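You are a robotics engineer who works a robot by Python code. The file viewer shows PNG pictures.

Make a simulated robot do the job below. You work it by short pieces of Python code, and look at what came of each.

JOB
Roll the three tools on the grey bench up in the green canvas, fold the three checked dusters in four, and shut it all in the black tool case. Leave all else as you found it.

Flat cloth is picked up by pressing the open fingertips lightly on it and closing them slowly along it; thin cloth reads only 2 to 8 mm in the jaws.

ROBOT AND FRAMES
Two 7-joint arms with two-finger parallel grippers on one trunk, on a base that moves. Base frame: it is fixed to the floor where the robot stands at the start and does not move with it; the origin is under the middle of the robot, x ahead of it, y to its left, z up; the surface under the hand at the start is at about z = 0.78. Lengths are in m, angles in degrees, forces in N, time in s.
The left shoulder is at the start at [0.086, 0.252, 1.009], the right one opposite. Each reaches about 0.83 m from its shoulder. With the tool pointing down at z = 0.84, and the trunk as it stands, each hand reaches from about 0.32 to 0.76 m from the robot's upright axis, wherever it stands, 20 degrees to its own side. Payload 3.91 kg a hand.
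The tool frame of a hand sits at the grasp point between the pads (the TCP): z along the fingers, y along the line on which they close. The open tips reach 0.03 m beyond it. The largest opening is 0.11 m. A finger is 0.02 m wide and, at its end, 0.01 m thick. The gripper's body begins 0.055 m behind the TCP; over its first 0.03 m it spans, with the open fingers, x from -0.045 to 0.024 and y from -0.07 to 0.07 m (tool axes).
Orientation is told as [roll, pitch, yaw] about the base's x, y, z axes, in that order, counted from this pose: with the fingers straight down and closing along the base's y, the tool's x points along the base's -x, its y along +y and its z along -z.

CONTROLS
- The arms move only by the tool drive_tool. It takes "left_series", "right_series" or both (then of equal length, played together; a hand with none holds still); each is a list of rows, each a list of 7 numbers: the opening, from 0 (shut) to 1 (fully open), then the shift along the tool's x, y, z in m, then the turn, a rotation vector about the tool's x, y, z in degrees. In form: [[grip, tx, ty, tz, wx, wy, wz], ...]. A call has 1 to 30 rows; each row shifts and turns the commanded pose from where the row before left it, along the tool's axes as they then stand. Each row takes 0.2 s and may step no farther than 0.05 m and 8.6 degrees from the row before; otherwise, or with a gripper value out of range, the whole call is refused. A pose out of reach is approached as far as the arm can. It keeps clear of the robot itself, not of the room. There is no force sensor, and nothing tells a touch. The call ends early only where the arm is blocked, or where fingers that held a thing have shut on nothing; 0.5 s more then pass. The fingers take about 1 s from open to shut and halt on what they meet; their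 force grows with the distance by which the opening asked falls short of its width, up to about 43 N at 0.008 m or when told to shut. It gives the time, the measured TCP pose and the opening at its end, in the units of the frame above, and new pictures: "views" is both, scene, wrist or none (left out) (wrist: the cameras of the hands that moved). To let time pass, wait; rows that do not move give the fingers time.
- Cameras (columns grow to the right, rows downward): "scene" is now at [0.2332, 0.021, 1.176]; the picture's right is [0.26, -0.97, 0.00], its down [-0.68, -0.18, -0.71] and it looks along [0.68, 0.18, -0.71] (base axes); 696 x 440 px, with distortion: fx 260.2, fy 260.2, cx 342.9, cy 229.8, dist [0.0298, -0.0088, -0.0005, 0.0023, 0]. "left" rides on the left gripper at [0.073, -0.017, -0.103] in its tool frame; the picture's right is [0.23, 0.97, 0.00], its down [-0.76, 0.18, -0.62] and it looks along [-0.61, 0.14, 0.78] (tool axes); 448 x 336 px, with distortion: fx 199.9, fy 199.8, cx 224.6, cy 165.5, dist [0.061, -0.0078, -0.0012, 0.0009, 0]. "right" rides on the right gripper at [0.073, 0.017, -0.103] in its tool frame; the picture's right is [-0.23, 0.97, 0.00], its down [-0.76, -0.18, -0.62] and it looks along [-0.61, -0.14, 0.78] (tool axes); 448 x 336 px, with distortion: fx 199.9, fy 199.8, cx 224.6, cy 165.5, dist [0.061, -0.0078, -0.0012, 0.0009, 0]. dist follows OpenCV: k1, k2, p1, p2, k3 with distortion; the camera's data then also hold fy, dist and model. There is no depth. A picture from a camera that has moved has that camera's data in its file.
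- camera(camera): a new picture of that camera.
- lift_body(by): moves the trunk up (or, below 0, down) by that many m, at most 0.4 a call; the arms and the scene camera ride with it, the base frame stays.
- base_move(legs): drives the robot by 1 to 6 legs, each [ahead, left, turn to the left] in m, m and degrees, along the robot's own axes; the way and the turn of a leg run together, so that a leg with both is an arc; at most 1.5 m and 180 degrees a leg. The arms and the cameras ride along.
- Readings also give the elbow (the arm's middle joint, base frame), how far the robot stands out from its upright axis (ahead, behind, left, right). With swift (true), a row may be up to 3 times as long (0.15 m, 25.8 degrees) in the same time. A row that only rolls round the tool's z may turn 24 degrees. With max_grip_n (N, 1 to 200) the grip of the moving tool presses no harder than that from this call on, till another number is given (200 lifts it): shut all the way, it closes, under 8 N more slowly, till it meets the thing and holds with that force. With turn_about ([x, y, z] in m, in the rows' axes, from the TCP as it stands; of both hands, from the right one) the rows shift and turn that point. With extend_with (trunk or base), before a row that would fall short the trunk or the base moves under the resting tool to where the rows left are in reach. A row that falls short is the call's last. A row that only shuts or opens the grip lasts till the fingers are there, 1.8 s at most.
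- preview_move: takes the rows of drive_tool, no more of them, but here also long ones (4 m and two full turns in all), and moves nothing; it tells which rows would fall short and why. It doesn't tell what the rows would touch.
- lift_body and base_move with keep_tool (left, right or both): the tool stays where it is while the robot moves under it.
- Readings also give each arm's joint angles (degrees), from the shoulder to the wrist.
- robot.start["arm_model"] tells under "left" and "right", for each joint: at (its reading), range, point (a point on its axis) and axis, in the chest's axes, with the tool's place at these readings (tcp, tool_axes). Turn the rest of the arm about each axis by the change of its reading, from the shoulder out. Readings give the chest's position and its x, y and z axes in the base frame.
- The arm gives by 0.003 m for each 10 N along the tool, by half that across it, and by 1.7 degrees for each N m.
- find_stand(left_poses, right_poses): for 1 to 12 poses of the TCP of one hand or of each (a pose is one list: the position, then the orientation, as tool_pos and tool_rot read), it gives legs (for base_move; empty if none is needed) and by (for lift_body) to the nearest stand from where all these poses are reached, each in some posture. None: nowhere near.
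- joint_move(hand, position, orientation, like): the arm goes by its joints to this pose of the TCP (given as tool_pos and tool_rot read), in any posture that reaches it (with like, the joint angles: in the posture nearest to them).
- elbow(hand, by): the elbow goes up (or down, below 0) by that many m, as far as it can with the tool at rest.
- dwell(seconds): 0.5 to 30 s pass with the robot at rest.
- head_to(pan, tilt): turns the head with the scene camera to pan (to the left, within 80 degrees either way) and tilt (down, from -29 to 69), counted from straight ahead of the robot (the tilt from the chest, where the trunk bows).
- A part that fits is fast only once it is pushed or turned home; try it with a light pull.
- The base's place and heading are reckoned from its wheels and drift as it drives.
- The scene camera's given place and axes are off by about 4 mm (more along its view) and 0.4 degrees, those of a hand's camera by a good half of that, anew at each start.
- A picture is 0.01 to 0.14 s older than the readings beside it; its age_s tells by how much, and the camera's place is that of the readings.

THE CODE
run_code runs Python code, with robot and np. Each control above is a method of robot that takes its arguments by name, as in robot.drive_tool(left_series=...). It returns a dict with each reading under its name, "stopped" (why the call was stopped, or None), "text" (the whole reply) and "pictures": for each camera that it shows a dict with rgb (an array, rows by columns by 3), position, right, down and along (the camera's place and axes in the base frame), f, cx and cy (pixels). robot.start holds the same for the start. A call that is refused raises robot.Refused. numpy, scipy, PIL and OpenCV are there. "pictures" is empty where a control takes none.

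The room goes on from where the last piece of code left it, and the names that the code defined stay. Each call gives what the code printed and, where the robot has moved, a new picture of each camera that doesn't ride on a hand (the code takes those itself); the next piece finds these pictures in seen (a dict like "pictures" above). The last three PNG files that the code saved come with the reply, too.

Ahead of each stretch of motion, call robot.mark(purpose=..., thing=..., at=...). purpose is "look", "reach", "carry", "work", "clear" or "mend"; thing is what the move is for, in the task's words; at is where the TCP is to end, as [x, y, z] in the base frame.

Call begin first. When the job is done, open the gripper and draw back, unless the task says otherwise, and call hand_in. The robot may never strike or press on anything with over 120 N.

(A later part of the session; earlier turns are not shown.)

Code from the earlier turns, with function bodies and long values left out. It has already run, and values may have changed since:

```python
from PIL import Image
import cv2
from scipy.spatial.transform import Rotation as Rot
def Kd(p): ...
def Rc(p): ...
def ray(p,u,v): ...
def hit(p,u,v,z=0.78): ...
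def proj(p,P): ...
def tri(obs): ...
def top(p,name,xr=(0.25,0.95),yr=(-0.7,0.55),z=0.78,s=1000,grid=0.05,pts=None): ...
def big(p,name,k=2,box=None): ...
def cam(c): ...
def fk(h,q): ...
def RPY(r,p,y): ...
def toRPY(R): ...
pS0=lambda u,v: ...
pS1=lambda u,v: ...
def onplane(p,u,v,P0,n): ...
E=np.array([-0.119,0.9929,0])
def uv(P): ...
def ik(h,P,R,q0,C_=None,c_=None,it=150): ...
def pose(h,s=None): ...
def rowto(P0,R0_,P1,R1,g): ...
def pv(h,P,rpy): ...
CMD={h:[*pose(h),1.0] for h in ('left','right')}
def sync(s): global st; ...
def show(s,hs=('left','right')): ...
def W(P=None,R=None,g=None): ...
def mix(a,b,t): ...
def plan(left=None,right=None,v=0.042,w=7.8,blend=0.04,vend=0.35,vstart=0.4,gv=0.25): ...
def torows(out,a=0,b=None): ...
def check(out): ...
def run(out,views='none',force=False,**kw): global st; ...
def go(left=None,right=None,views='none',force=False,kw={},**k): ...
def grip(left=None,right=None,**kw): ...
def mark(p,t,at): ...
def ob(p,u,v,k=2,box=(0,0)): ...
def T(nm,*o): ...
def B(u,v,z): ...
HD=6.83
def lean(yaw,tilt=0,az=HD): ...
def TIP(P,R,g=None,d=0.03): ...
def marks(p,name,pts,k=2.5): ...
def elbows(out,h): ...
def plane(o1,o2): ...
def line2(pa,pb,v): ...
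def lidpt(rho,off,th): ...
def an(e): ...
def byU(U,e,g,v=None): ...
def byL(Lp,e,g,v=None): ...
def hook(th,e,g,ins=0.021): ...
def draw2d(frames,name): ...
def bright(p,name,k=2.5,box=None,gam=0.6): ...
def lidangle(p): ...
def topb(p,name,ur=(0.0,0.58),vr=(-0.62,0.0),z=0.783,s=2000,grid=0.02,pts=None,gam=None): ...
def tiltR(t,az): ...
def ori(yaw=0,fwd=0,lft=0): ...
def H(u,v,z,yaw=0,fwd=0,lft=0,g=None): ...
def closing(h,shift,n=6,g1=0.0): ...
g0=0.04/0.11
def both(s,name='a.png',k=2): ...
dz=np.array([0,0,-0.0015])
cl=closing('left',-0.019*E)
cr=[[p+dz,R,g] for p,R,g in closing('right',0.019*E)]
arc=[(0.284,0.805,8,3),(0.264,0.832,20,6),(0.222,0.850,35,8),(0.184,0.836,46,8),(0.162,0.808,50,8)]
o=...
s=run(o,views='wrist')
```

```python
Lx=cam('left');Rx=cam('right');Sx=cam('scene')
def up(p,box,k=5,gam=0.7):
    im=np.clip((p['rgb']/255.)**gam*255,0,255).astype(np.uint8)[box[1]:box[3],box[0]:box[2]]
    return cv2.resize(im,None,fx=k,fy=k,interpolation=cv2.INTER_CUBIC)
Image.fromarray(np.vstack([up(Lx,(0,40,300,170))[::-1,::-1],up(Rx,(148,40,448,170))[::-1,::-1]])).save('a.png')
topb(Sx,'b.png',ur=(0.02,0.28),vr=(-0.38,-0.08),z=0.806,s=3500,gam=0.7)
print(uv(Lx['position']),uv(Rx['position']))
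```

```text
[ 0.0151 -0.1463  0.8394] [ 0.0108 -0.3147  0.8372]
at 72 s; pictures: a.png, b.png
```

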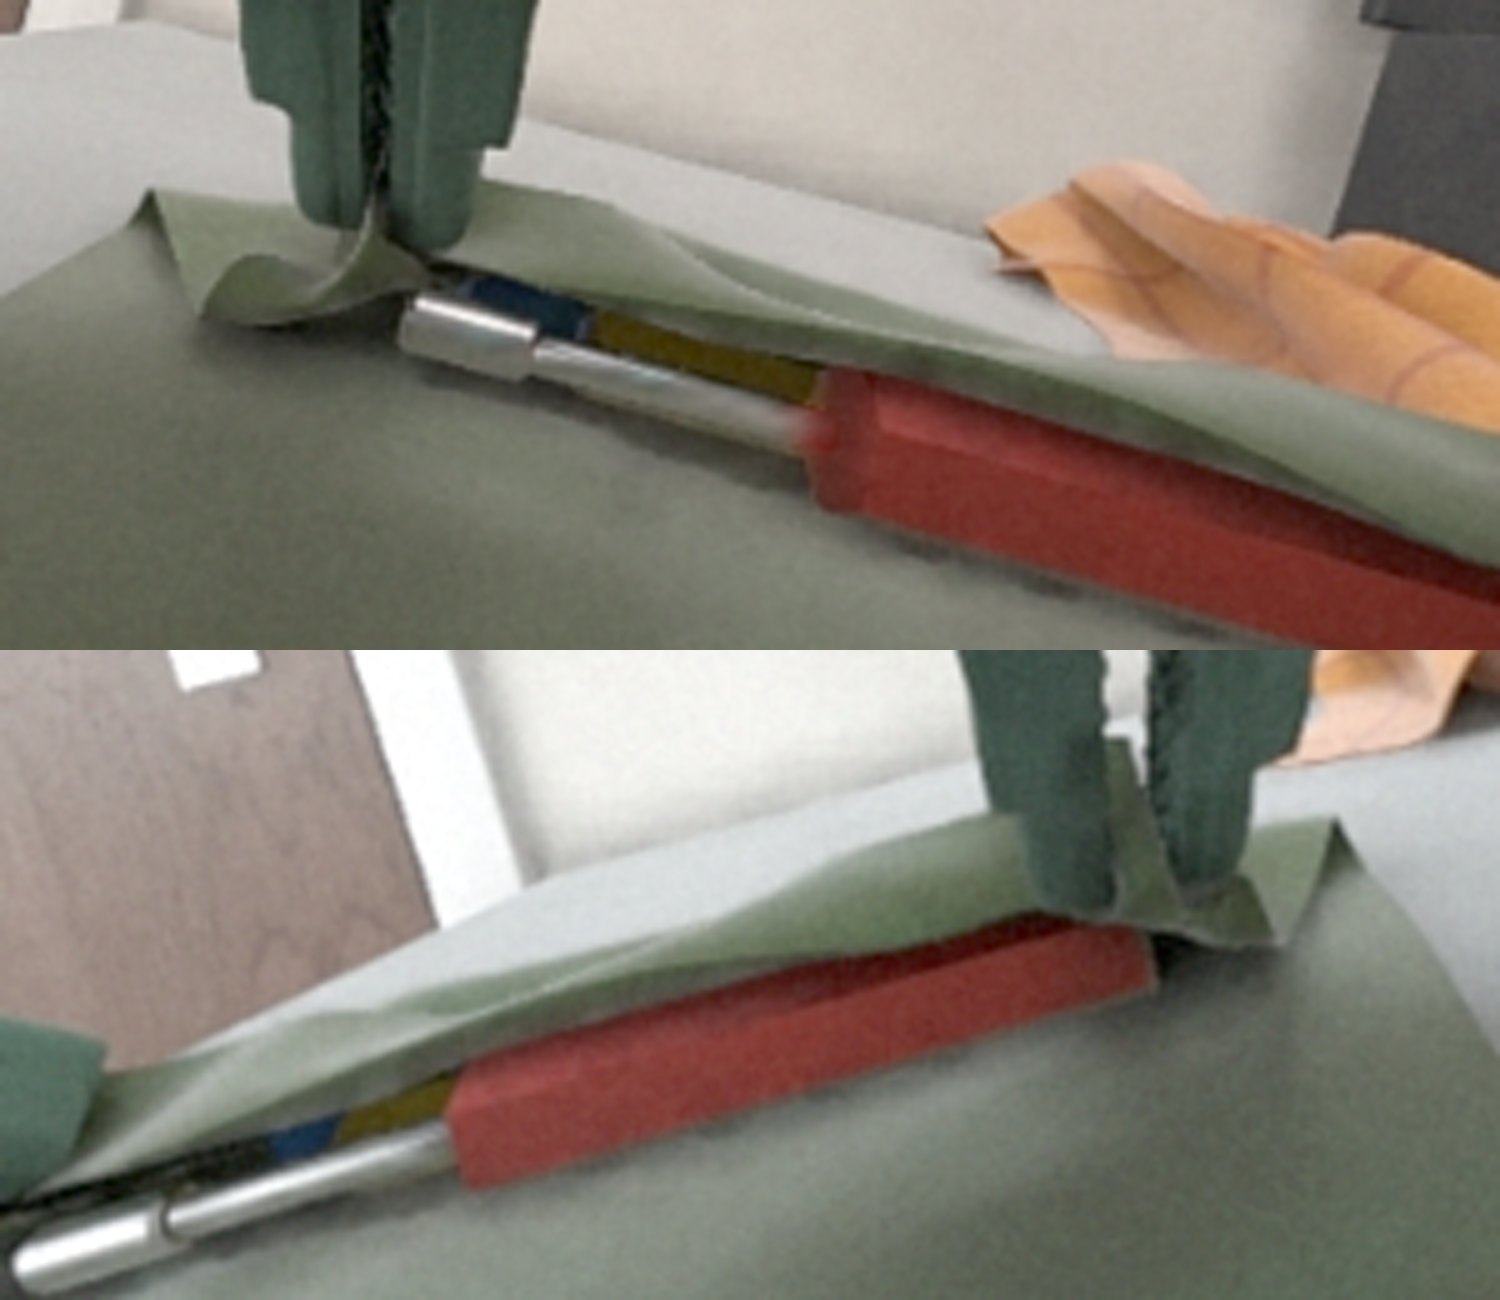

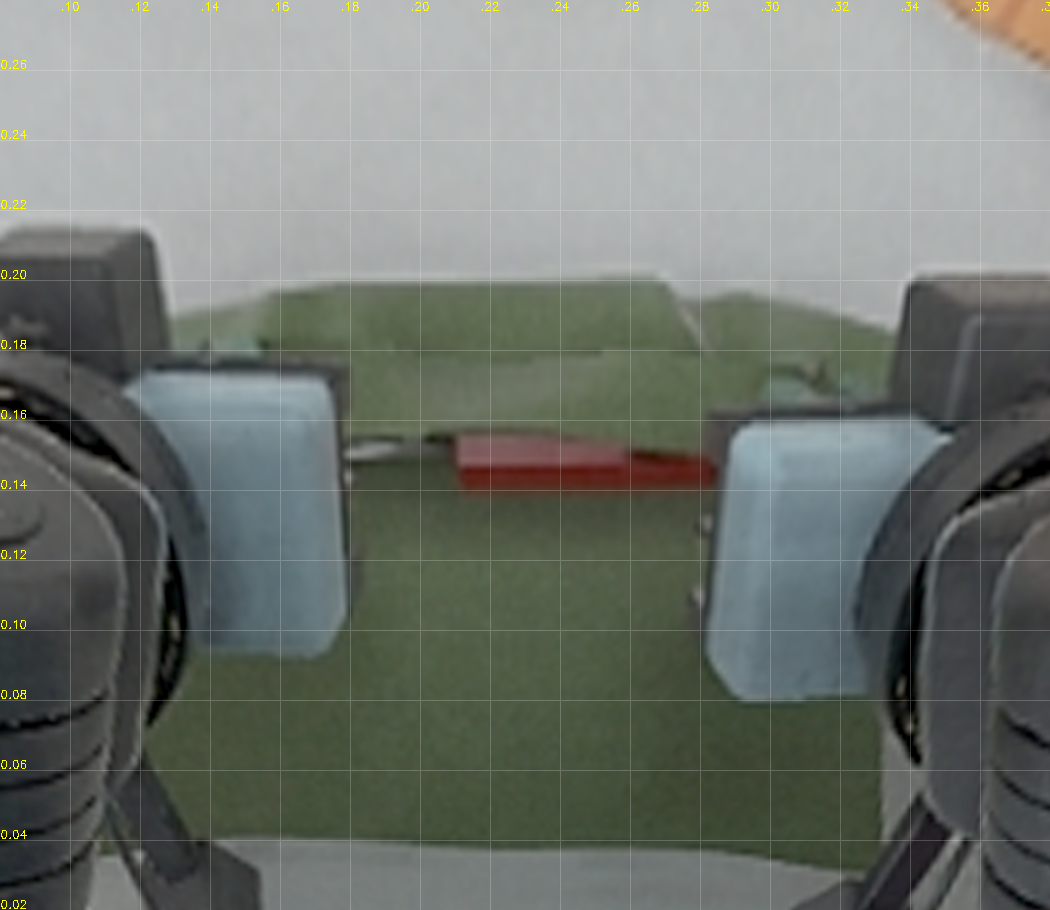

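```python
mark('clear','green canvas',H(0.07,-0.11,0.85,0,15)[0])
s=run({'left':closing('left',0.016*E,4,0.33)[:5],'right':closing('right',-0.016*E,4,0.33)[:5]},views='wrist'); both(s)
s=go(left=[H(0.125,-0.122,0.818,0,45,-6),H(0.075,-0.10,0.85,0,15,0,g0)],right=[H(0.122,-0.337,0.816,0,45,6),H(0.075,-0.345,0.85,0,15,0,g0)],v=0.025,blend=0.02,views='wrist')
both(s,'b.png'); Sx=cam('scene'); topb(Sx,'c.png',ur=(0.02,0.28),vr=(-0.38,-0.08),z=0.80,s=3500,gam=0.7)
```

```text
t 72.8 stopped None
  left [0.5351, 0.278, 0.8281] [-7.9, -49.9, 6.9] gap 0.036 q [130.2, 34.1, -108.4, 135.9, -149.3, 82.7, -71.5] err [-0.0002  0.0001  0.    ]
  right [0.5567, 0.0731, 0.8264] [8.0, -50.0, 7.0] gap 0.0365 q [123.2, 40.3, -102.3, 138.2, -152.1, 83.7, -78.4] err [-0.0001 -0.0005  0.0003]
t 74.8 stopped None
  left [0.4583, 0.2964, 0.8793] [0.1, -14.8, 6.6] gap 0.039 q [140.5, 36.8, -94.5, 132.5, -92.6, 86.7, -84.4] err [-0.0004  0.0007  0.0003]
  right [0.4878, 0.0518, 0.879] [0.1, -14.9, 6.8] gap 0.0395 q [133.5, 38.5, -87.4, 133.2, -94.8, 92.3, -85.5] err [-0.     -0.0007  0.    ]
at 75 s; pictures: scene, a.png, b.png, c.png
```

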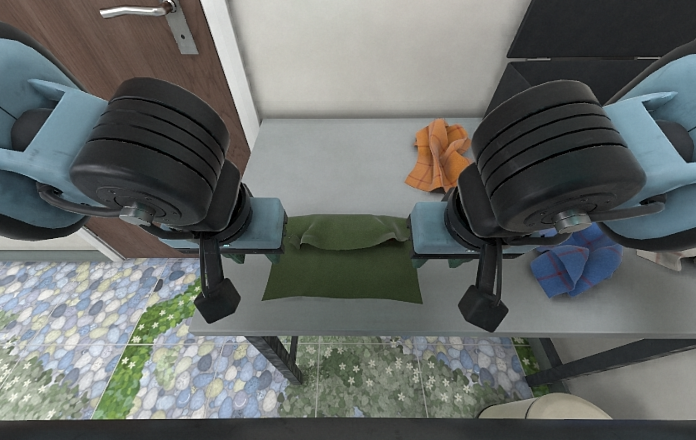

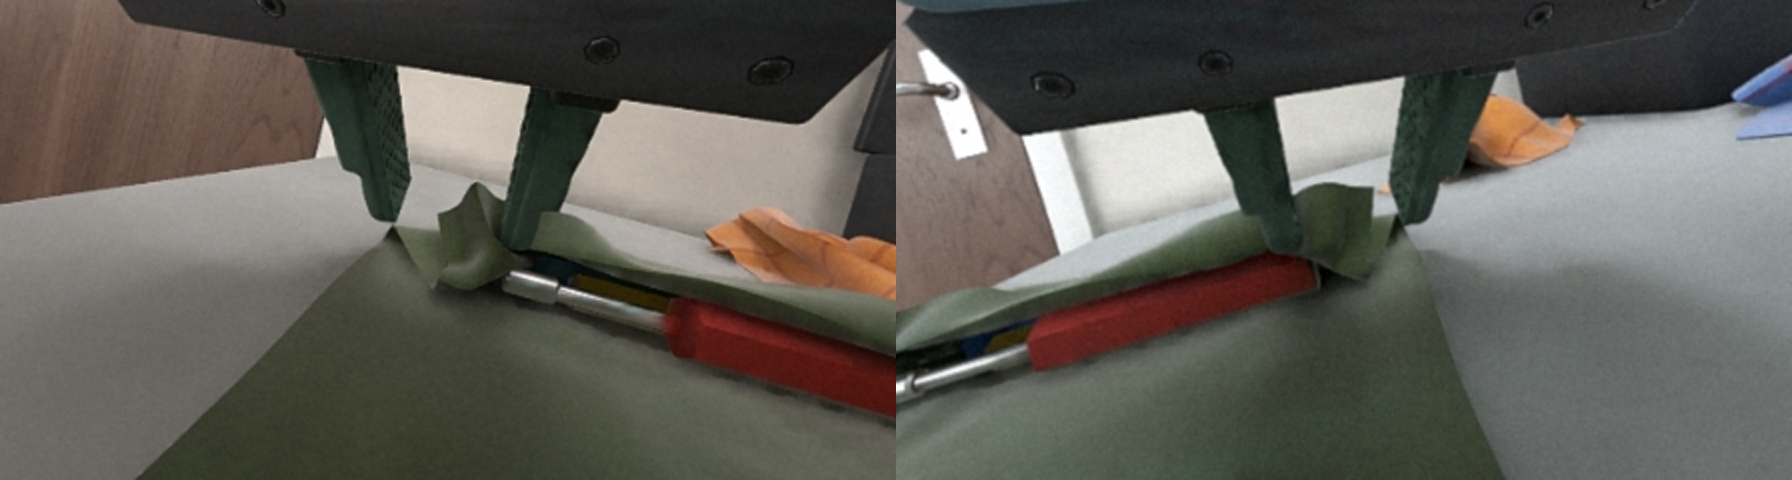

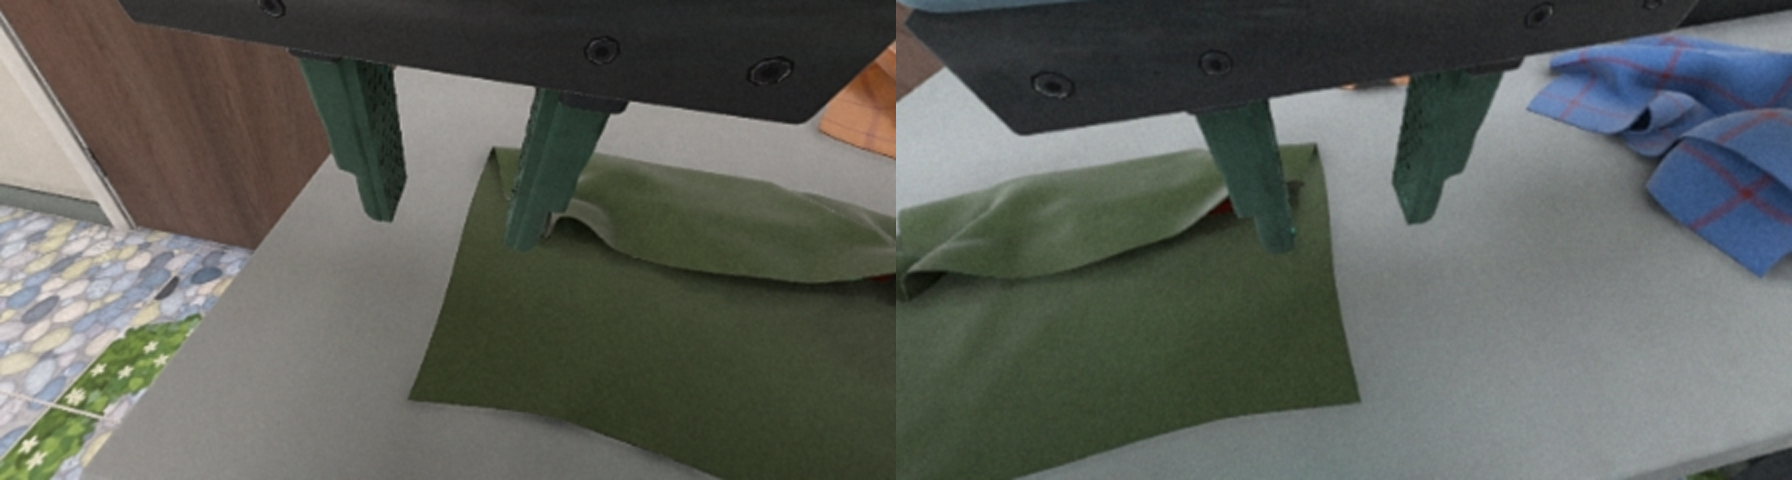

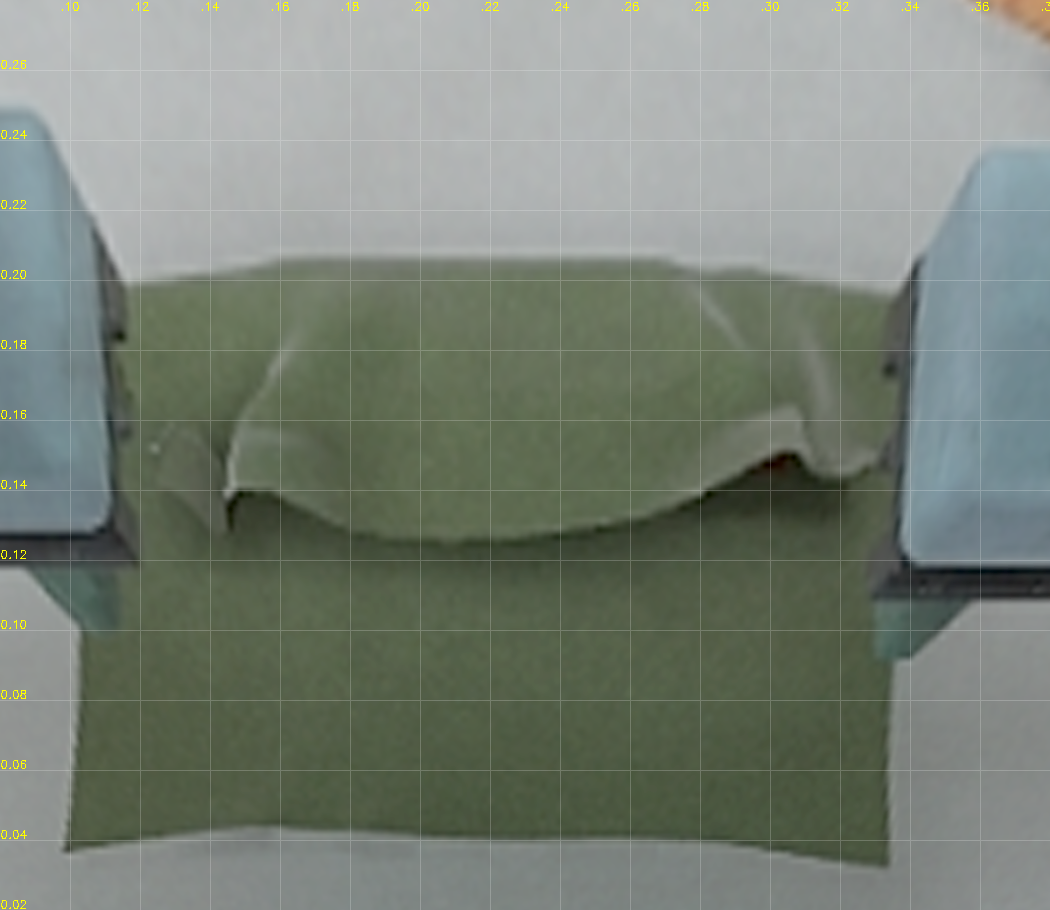

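```python
Lx=cam('left');Rx=cam('right');Sx=cam('scene')
Image.fromarray(np.vstack([up(Lx,(0,30,240,180),6)[::-1,::-1],up(Rx,(208,30,448,180),6)[::-1,::-1]])).save('a.png')
for z in (0.785,0.795):
    k=dict(ur=(0.03,0.22),vr=(-0.36,-0.09),s=2200,gam=0.7,z=z)
    Image.fromarray(np.hstack([topb(p,None,**k) for p in (Lx,Sx,Rx)])).save('b.png' if z<0.79 else 'c.png')
print(uv(Lx['position']),uv(Sx['position']),uv(Rx['position']))
```

```text
[-0.0294 -0.1168  0.9601] [-0.1169 -0.2186  1.1661] [-0.03   -0.3297  0.9597]
at 75 s; pictures: a.png, b.png, c.png
```

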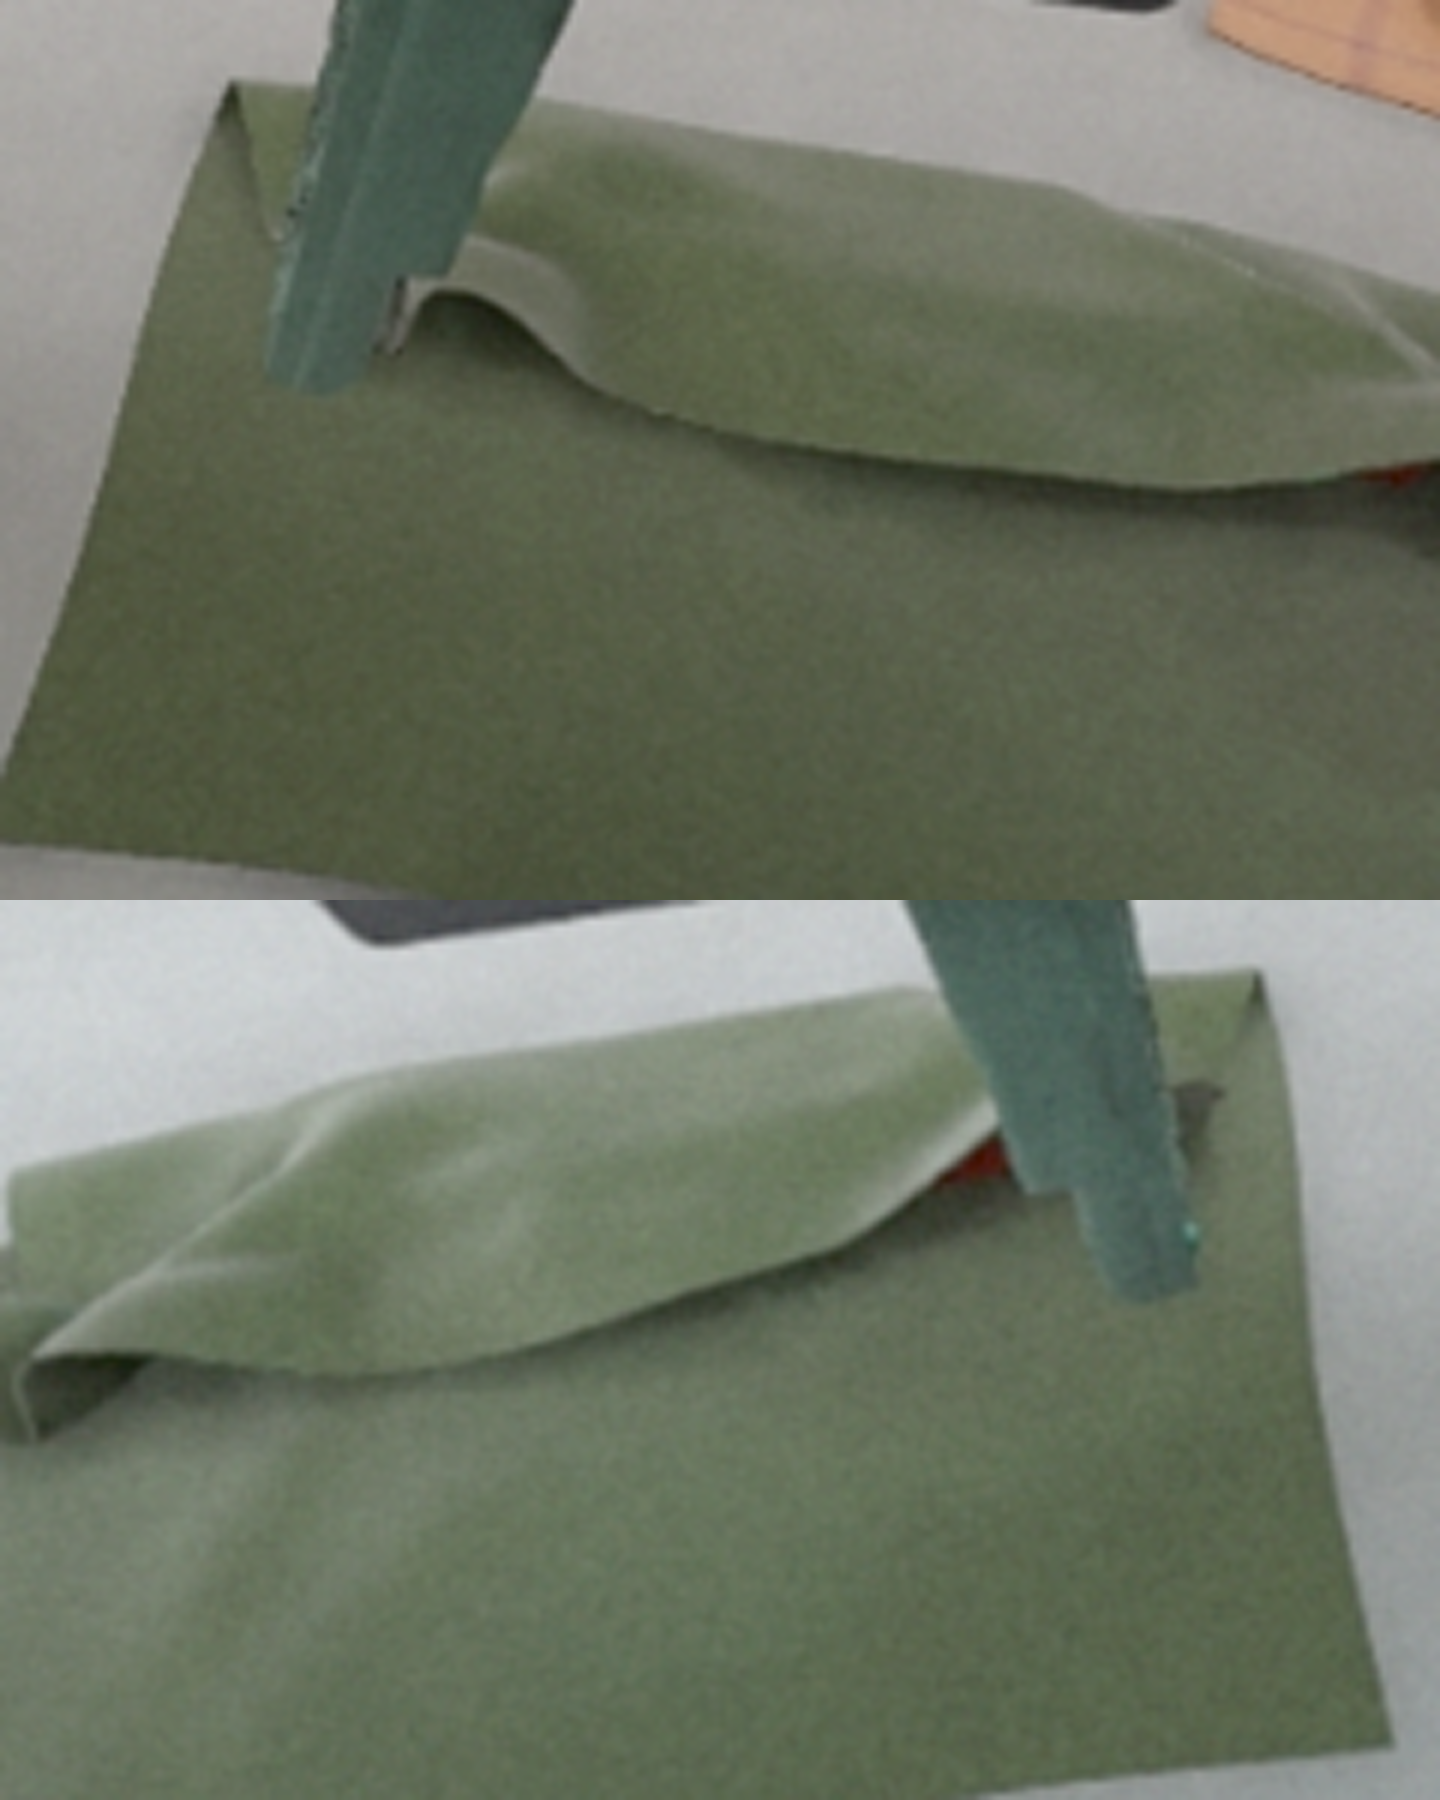

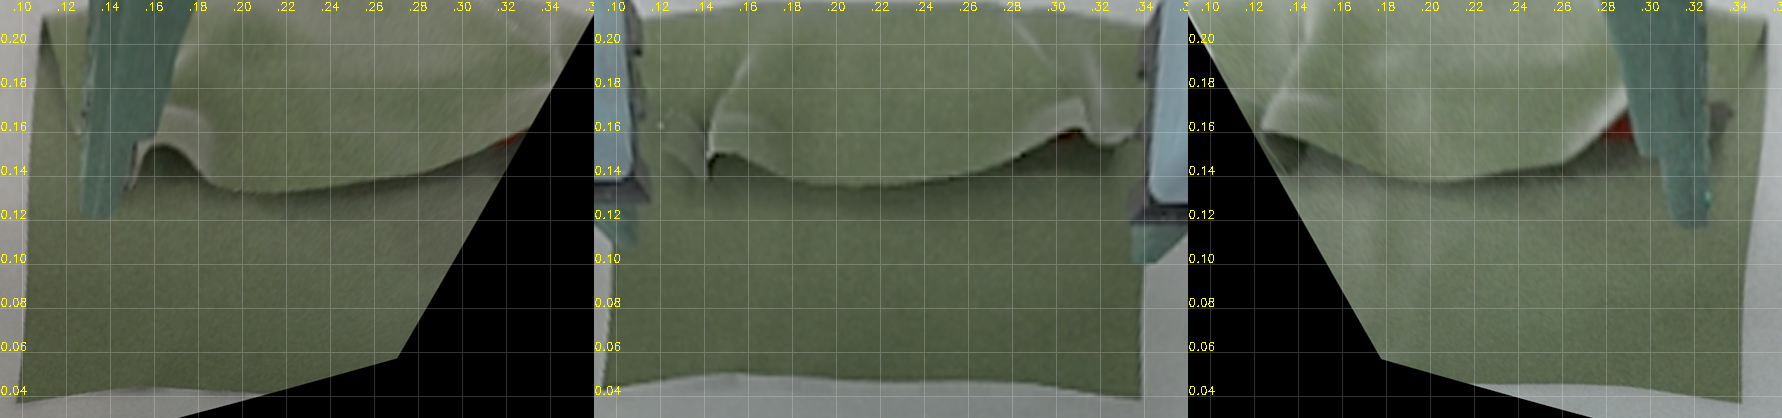

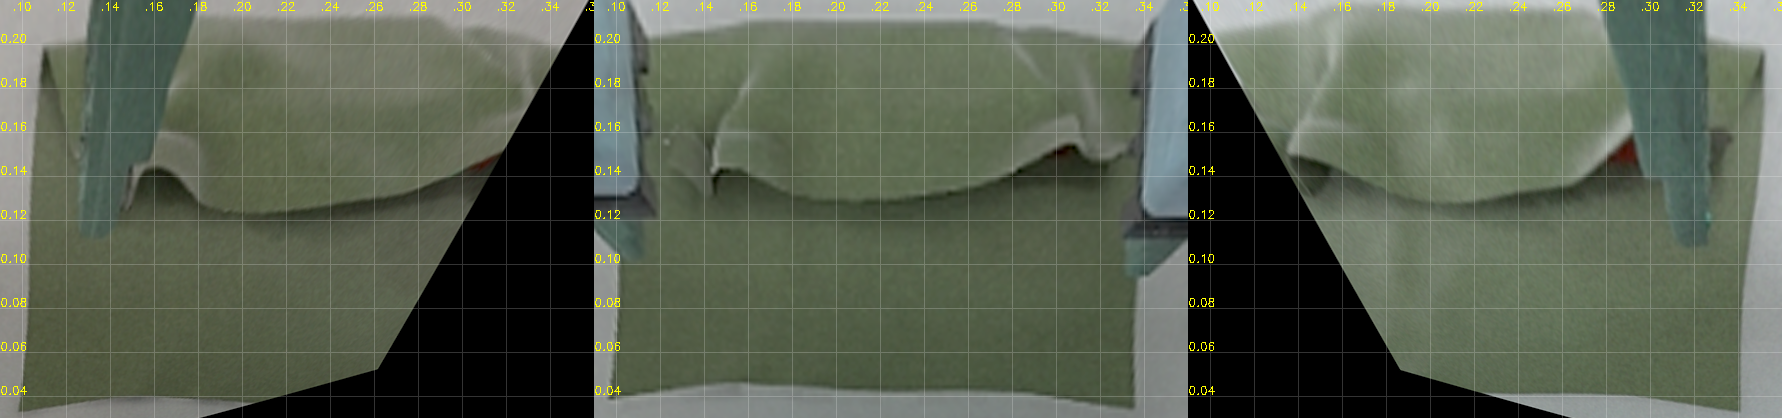

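```python
g0=0.033/0.11
mark('reach','green canvas',H(0.047,-0.1175,0.782)[0])
s=go(left=[H(0.047,-0.1175,0.812,g=g0),H(0.047,-0.1175,0.7818,g=g0)],right=[H(0.048,-0.3225,0.812,g=g0),H(0.048,-0.3225,0.7792,g=g0)],v=0.03,vend=0.2,blend=0.02,views='wrist')
both(s)
```

```text
t 76.0 stopped None
  left [0.44, 0.2761, 0.8133] [0.2, -0.2, 6.8] gap 0.032 q [130.7, 32.8, -97.7, 126.4, -89.1, 83.7, -86.7] err [-0.0006  0.0002  0.0015]
  right [0.4658, 0.0723, 0.8114] [0.2, 0.0, 6.8] gap 0.0328 q [124.6, 33.9, -91.7, 126.4, -91.5, 88.4, -87.4] err [-0.0002 -0.0002  0.0022]
at 76 s; pictures: scene, a.png
```

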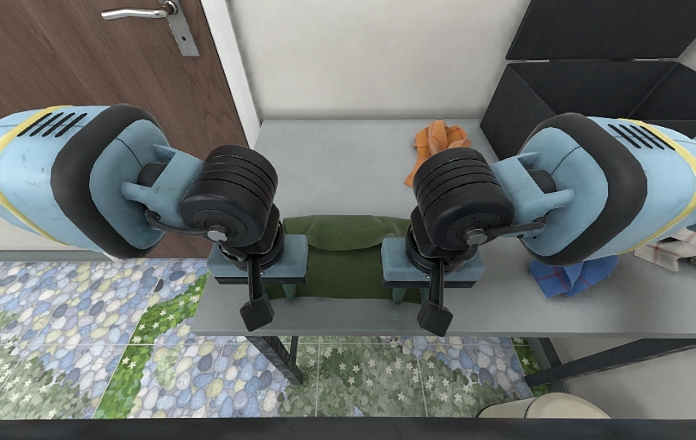

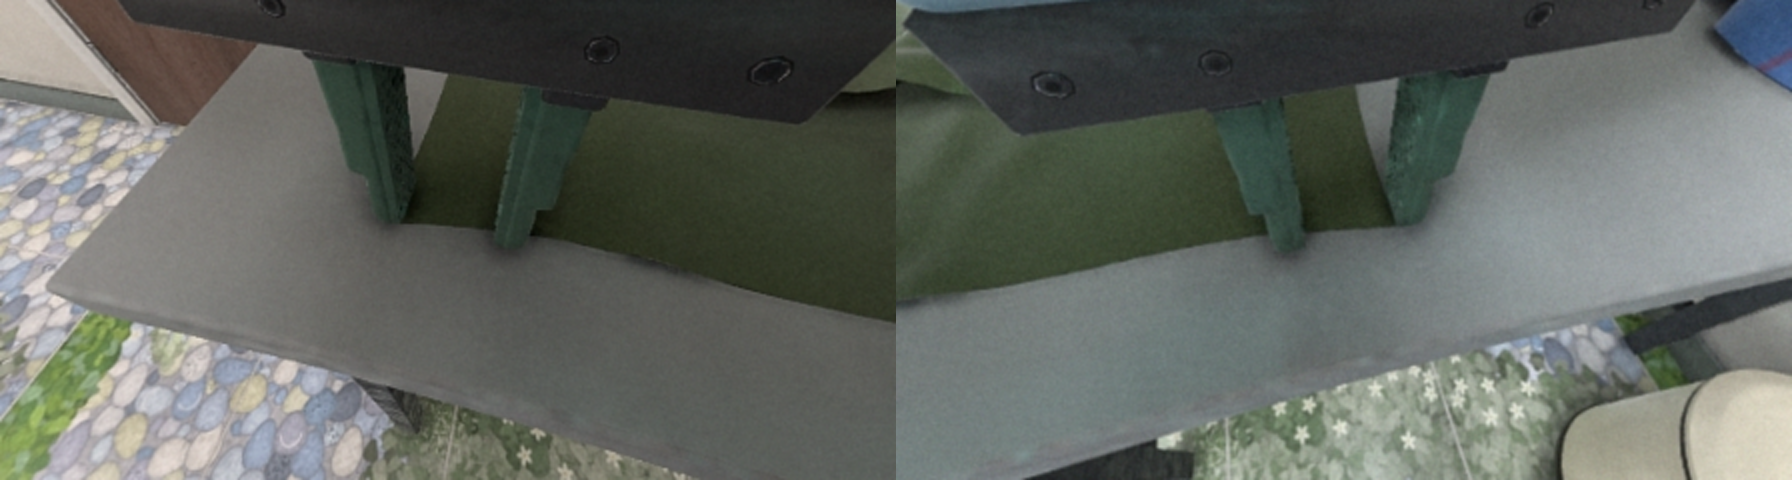

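```python
mark('work','green canvas',H(0.047,-0.133,0.7818)[0])
s=run({'left':closing('left',-0.015*E,5),'right':closing('right',0.015*E,5)},views='wrist')
both(s)
```

```text
t 77.5 stopped None
  left [0.4422, 0.2612, 0.8131] [0.2, -0.1, 6.8] gap 0.008 q [131.1, 29.9, -98.2, 124.9, -88.6, 82.9, -85.5] err [-0.0002  0.0002  0.0013]
  right [0.4639, 0.0865, 0.8116] [0.2, 0.1, 6.7] gap 0.0015 q [124.4, 31.2, -91.6, 125.0, -91.5, 88.5, -86.1] err [-0.0004 -0.0009  0.0024]
at 78 s; pictures: scene, a.png
```

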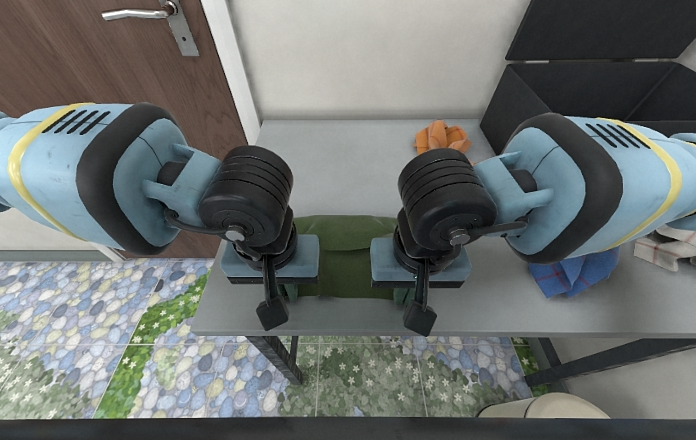

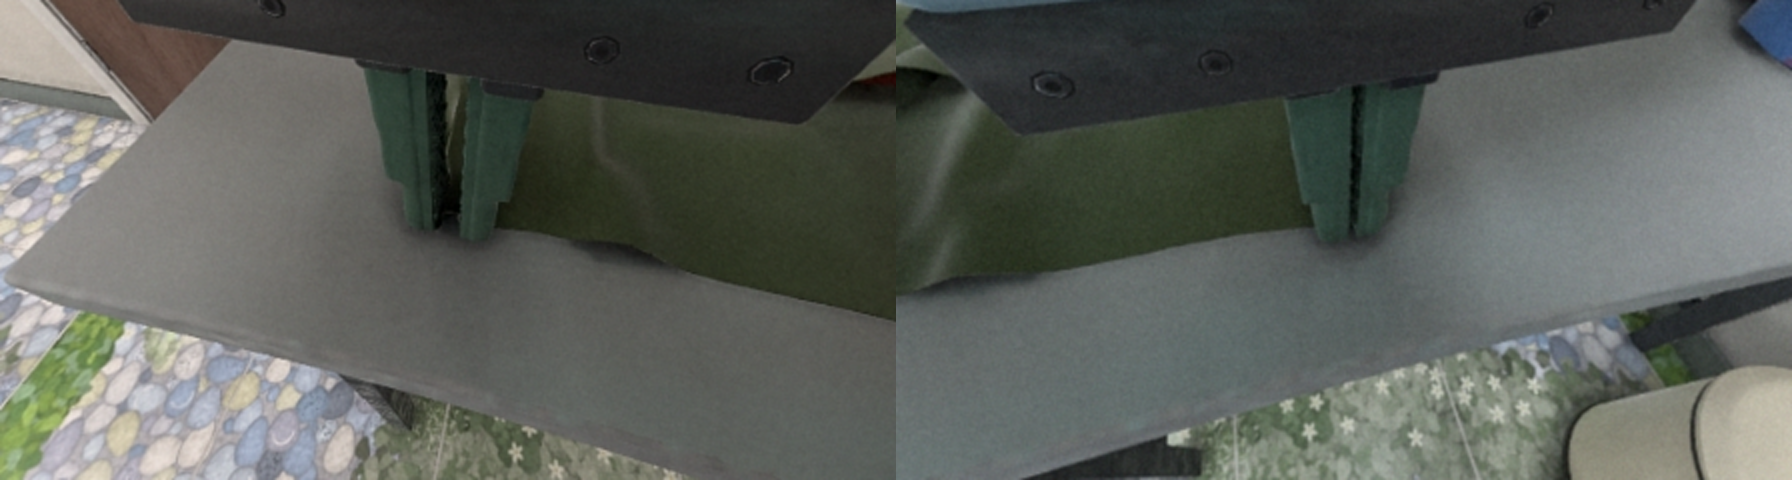

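```python
arc=[(0.054,0.804,-4),(0.078,0.822,-10),(0.115,0.827,-17),(0.16,0.819,-23),(0.205,0.815,-25)]
o=plan(left=[H(u,-0.130,z+0.001,0,f,-4) for u,z,f in arc],right=[H(u,-0.311,z-0.001,0,f,4) for u,z,f in arc],v=0.018,w=5,blend=0.02)
print(check(o))
mark('work','green canvas',o['left'][-1][0])
s=run(o,views='wrist'); both(s); Sx=cam('scene'); topb(Sx,'c.png',ur=(0.08,0.28),vr=(-0.38,-0.08),z=0.80,s=3500,gam=0.7)
```

```text
every row is in reach
t 80.5 stopped None
  left [0.6105, 0.2863, 0.843] [-3.9, 25.2, 6.8] gap 0.008 q [126.9, 15.2, -92.7, 62.8, -65.9, 102.6, -129.4] err [-0.0008  0.0004 -0.0001]
  right [0.6327, 0.102, 0.8416] [4.0, 24.8, 7.1] gap 0.0015 q [123.8, 15.8, -87.0, 63.5, -70.7, 105.1, -128.6] err [-0.0007 -0.      0.0005]
at 81 s; pictures: scene, a.png, c.png
```

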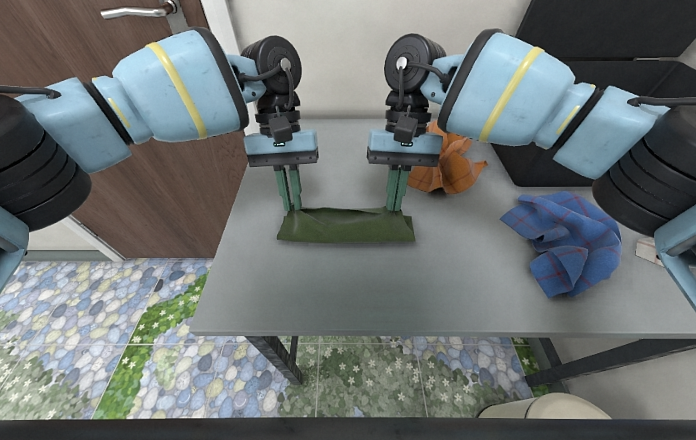

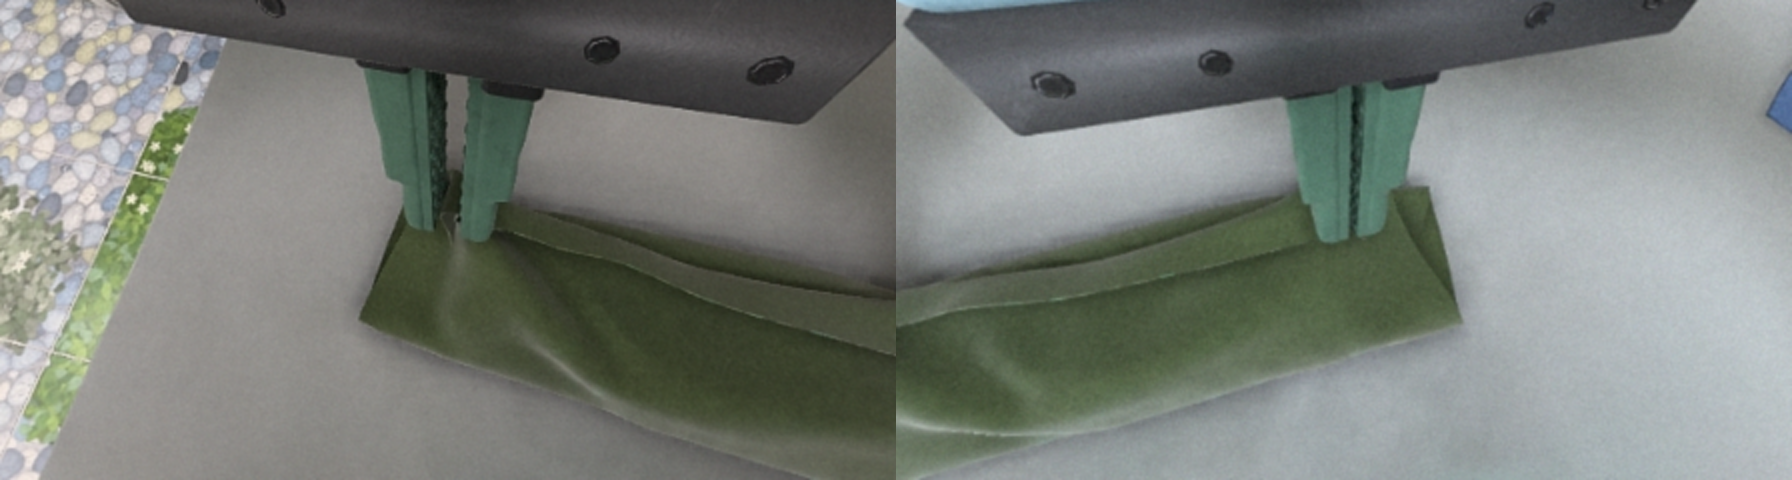

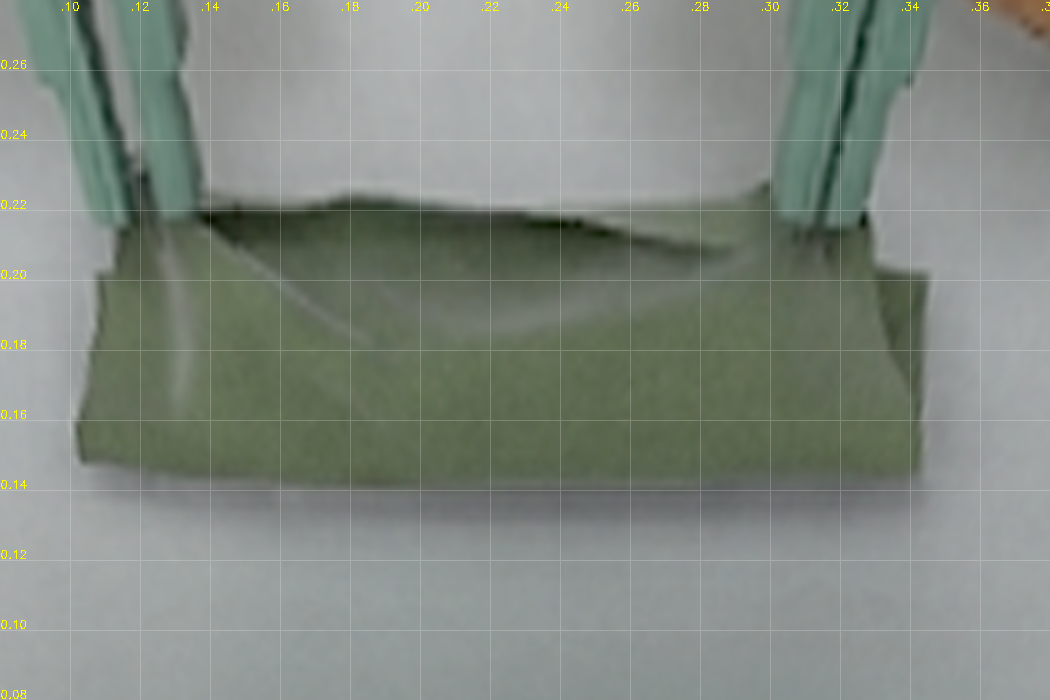

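```python
arc=[(0.220,0.811,-25),(0.230,0.799,-25)]
mark('work','green canvas',H(0.230,-0.130,0.80,0,-25,-4)[0])
s=go(left=[H(u,-0.129,z+0.001,0,f,-4) for u,z,f in arc],right=[H(u,-0.312,z-0.001,0,f,4) for u,z,f in arc],v=0.012,blend=0.01,views='wrist'); both(s)
Sx=cam('scene'); topb(Sx,'c.png',ur=(0.08,0.28),vr=(-0.38,-0.08),z=0.80,s=3500,gam=0.7)
```

```text
t 81.9 stopped None
  left [0.636, 0.2898, 0.8267] [-3.9, 25.2, 6.9] gap 0.008 q [125.4, 10.6, -93.5, 51.7, -67.9, 103.6, -136.1] err [-0.     -0.0001 -0.0004]
  right [0.6581, 0.1038, 0.8251] [4.0, 24.9, 7.1] gap 0.0015 q [122.9, 11.4, -87.9, 52.6, -72.9, 105.7, -135.4] err [-0.0002 -0.0002 -0.    ]
at 82 s; pictures: scene, a.png, c.png
```

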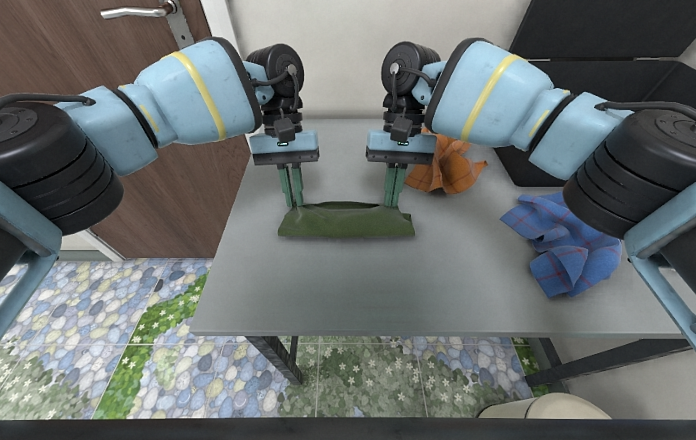

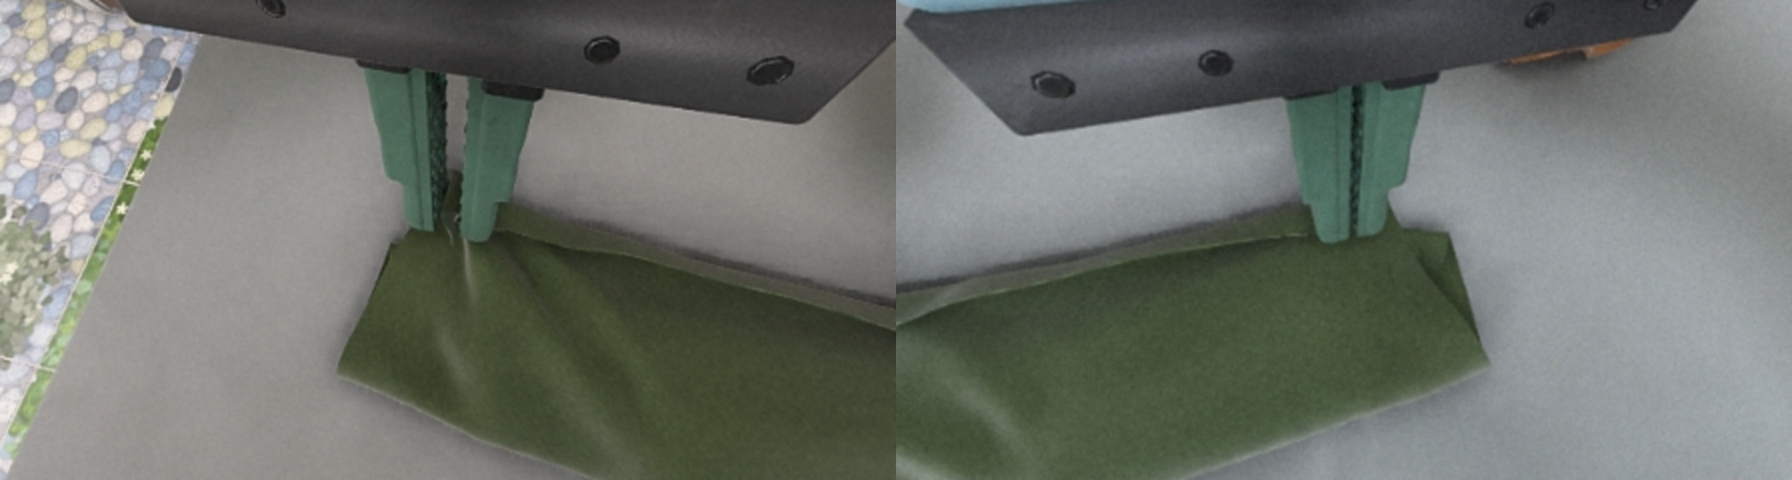

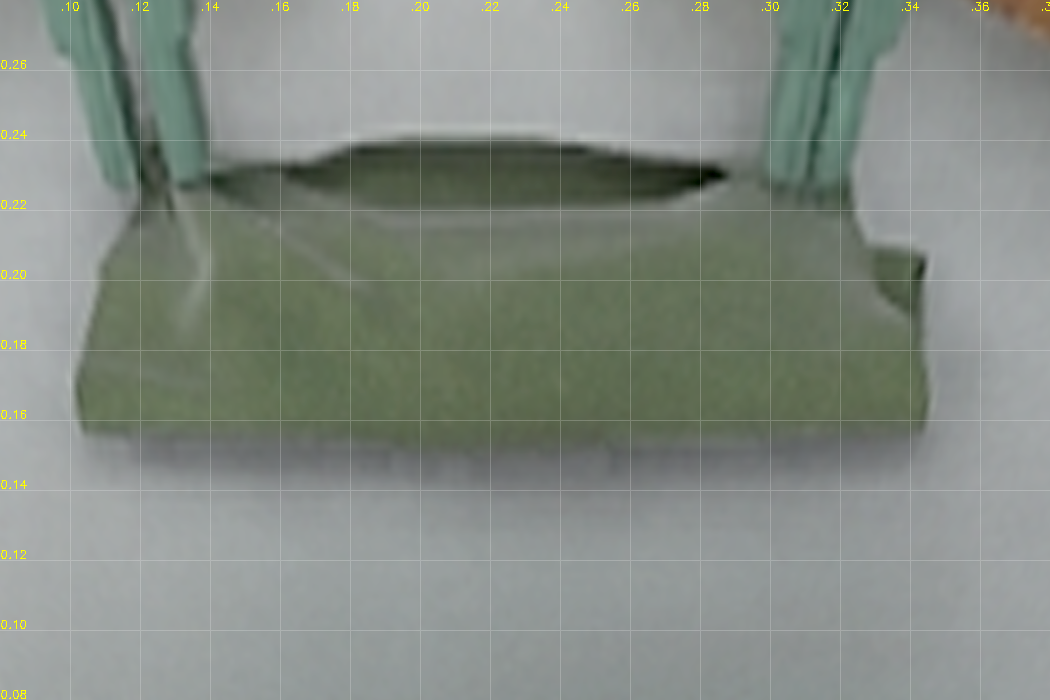

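```python
mark('clear','green canvas',H(0.255,-0.11,0.83,0,-20)[0])
s=run({'left':closing('left',0.013*E,3,0.3)[:4],'right':closing('right',-0.013*E,3,0.3)[:4]})
mark('reach','canvas roll',H(0.19,-0.245,0.86,-90)[0])
o=plan(left=[H(0.256,-0.112,0.812,0,-22,-4),H(0.25,-0.06,0.87,0,-5,0),H(0.19,0.03,0.90,0,0,0,0.35)],right=[H(0.256,-0.33,0.81,0,-22,4),H(0.25,-0.32,0.86,-20,-5),H(0.19,-0.245,0.86,-90,0,0,0.9)],blend=0.025)
print(check(o)); s=run(o,views='wrist'); both(s)
Sx=cam('scene'); Rx=s['pictures']['right']; Lx=s['pictures']['left']
k=dict(ur=(0.12,0.28),vr=(-0.38,-0.08),z=0.795,s=3500,gam=0.7)
Image.fromarray(np.vstack([topb(p,None,**k) for p in (Sx,Rx)])).save('c.png')
```

```text
t 82.8 stopped None
  left [0.6344, 0.3034, 0.8273] [-3.9, 25.1, 6.9] gap 0.033 q [125.5, 12.6, -93.4, 53.3, -68.1, 103.7, -136.4] err [-0.0001  0.0006  0.0002]
  right [0.6596, 0.091, 0.8253] [4.0, 24.8, 7.1] gap 0.0333 q [122.8, 13.2, -87.9, 54.0, -73.0, 105.8, -135.9] err [-0.0002 -0.0001  0.0002]
every row is in reach
t 86.3 stopped None
  left [0.5652, 0.4392, 0.9305] [-0.1, -0.1, 7.0] gap 0.039 q [140.9, 46.5, -92.5, 98.6, -78.0, 97.0, -127.2] err [ 0.0001 -0.0002  0.0005]
  right [0.5981, 0.1656, 0.89] [-0.1, 0.0, -83.2] gap 0.0988 q [137.4, 14.8, -94.4, 86.2, -78.1, 89.5, -19.1] err [ 0.0003 -0.0007  0.    ]
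at 86 s; pictures: scene, a.png, c.png
```

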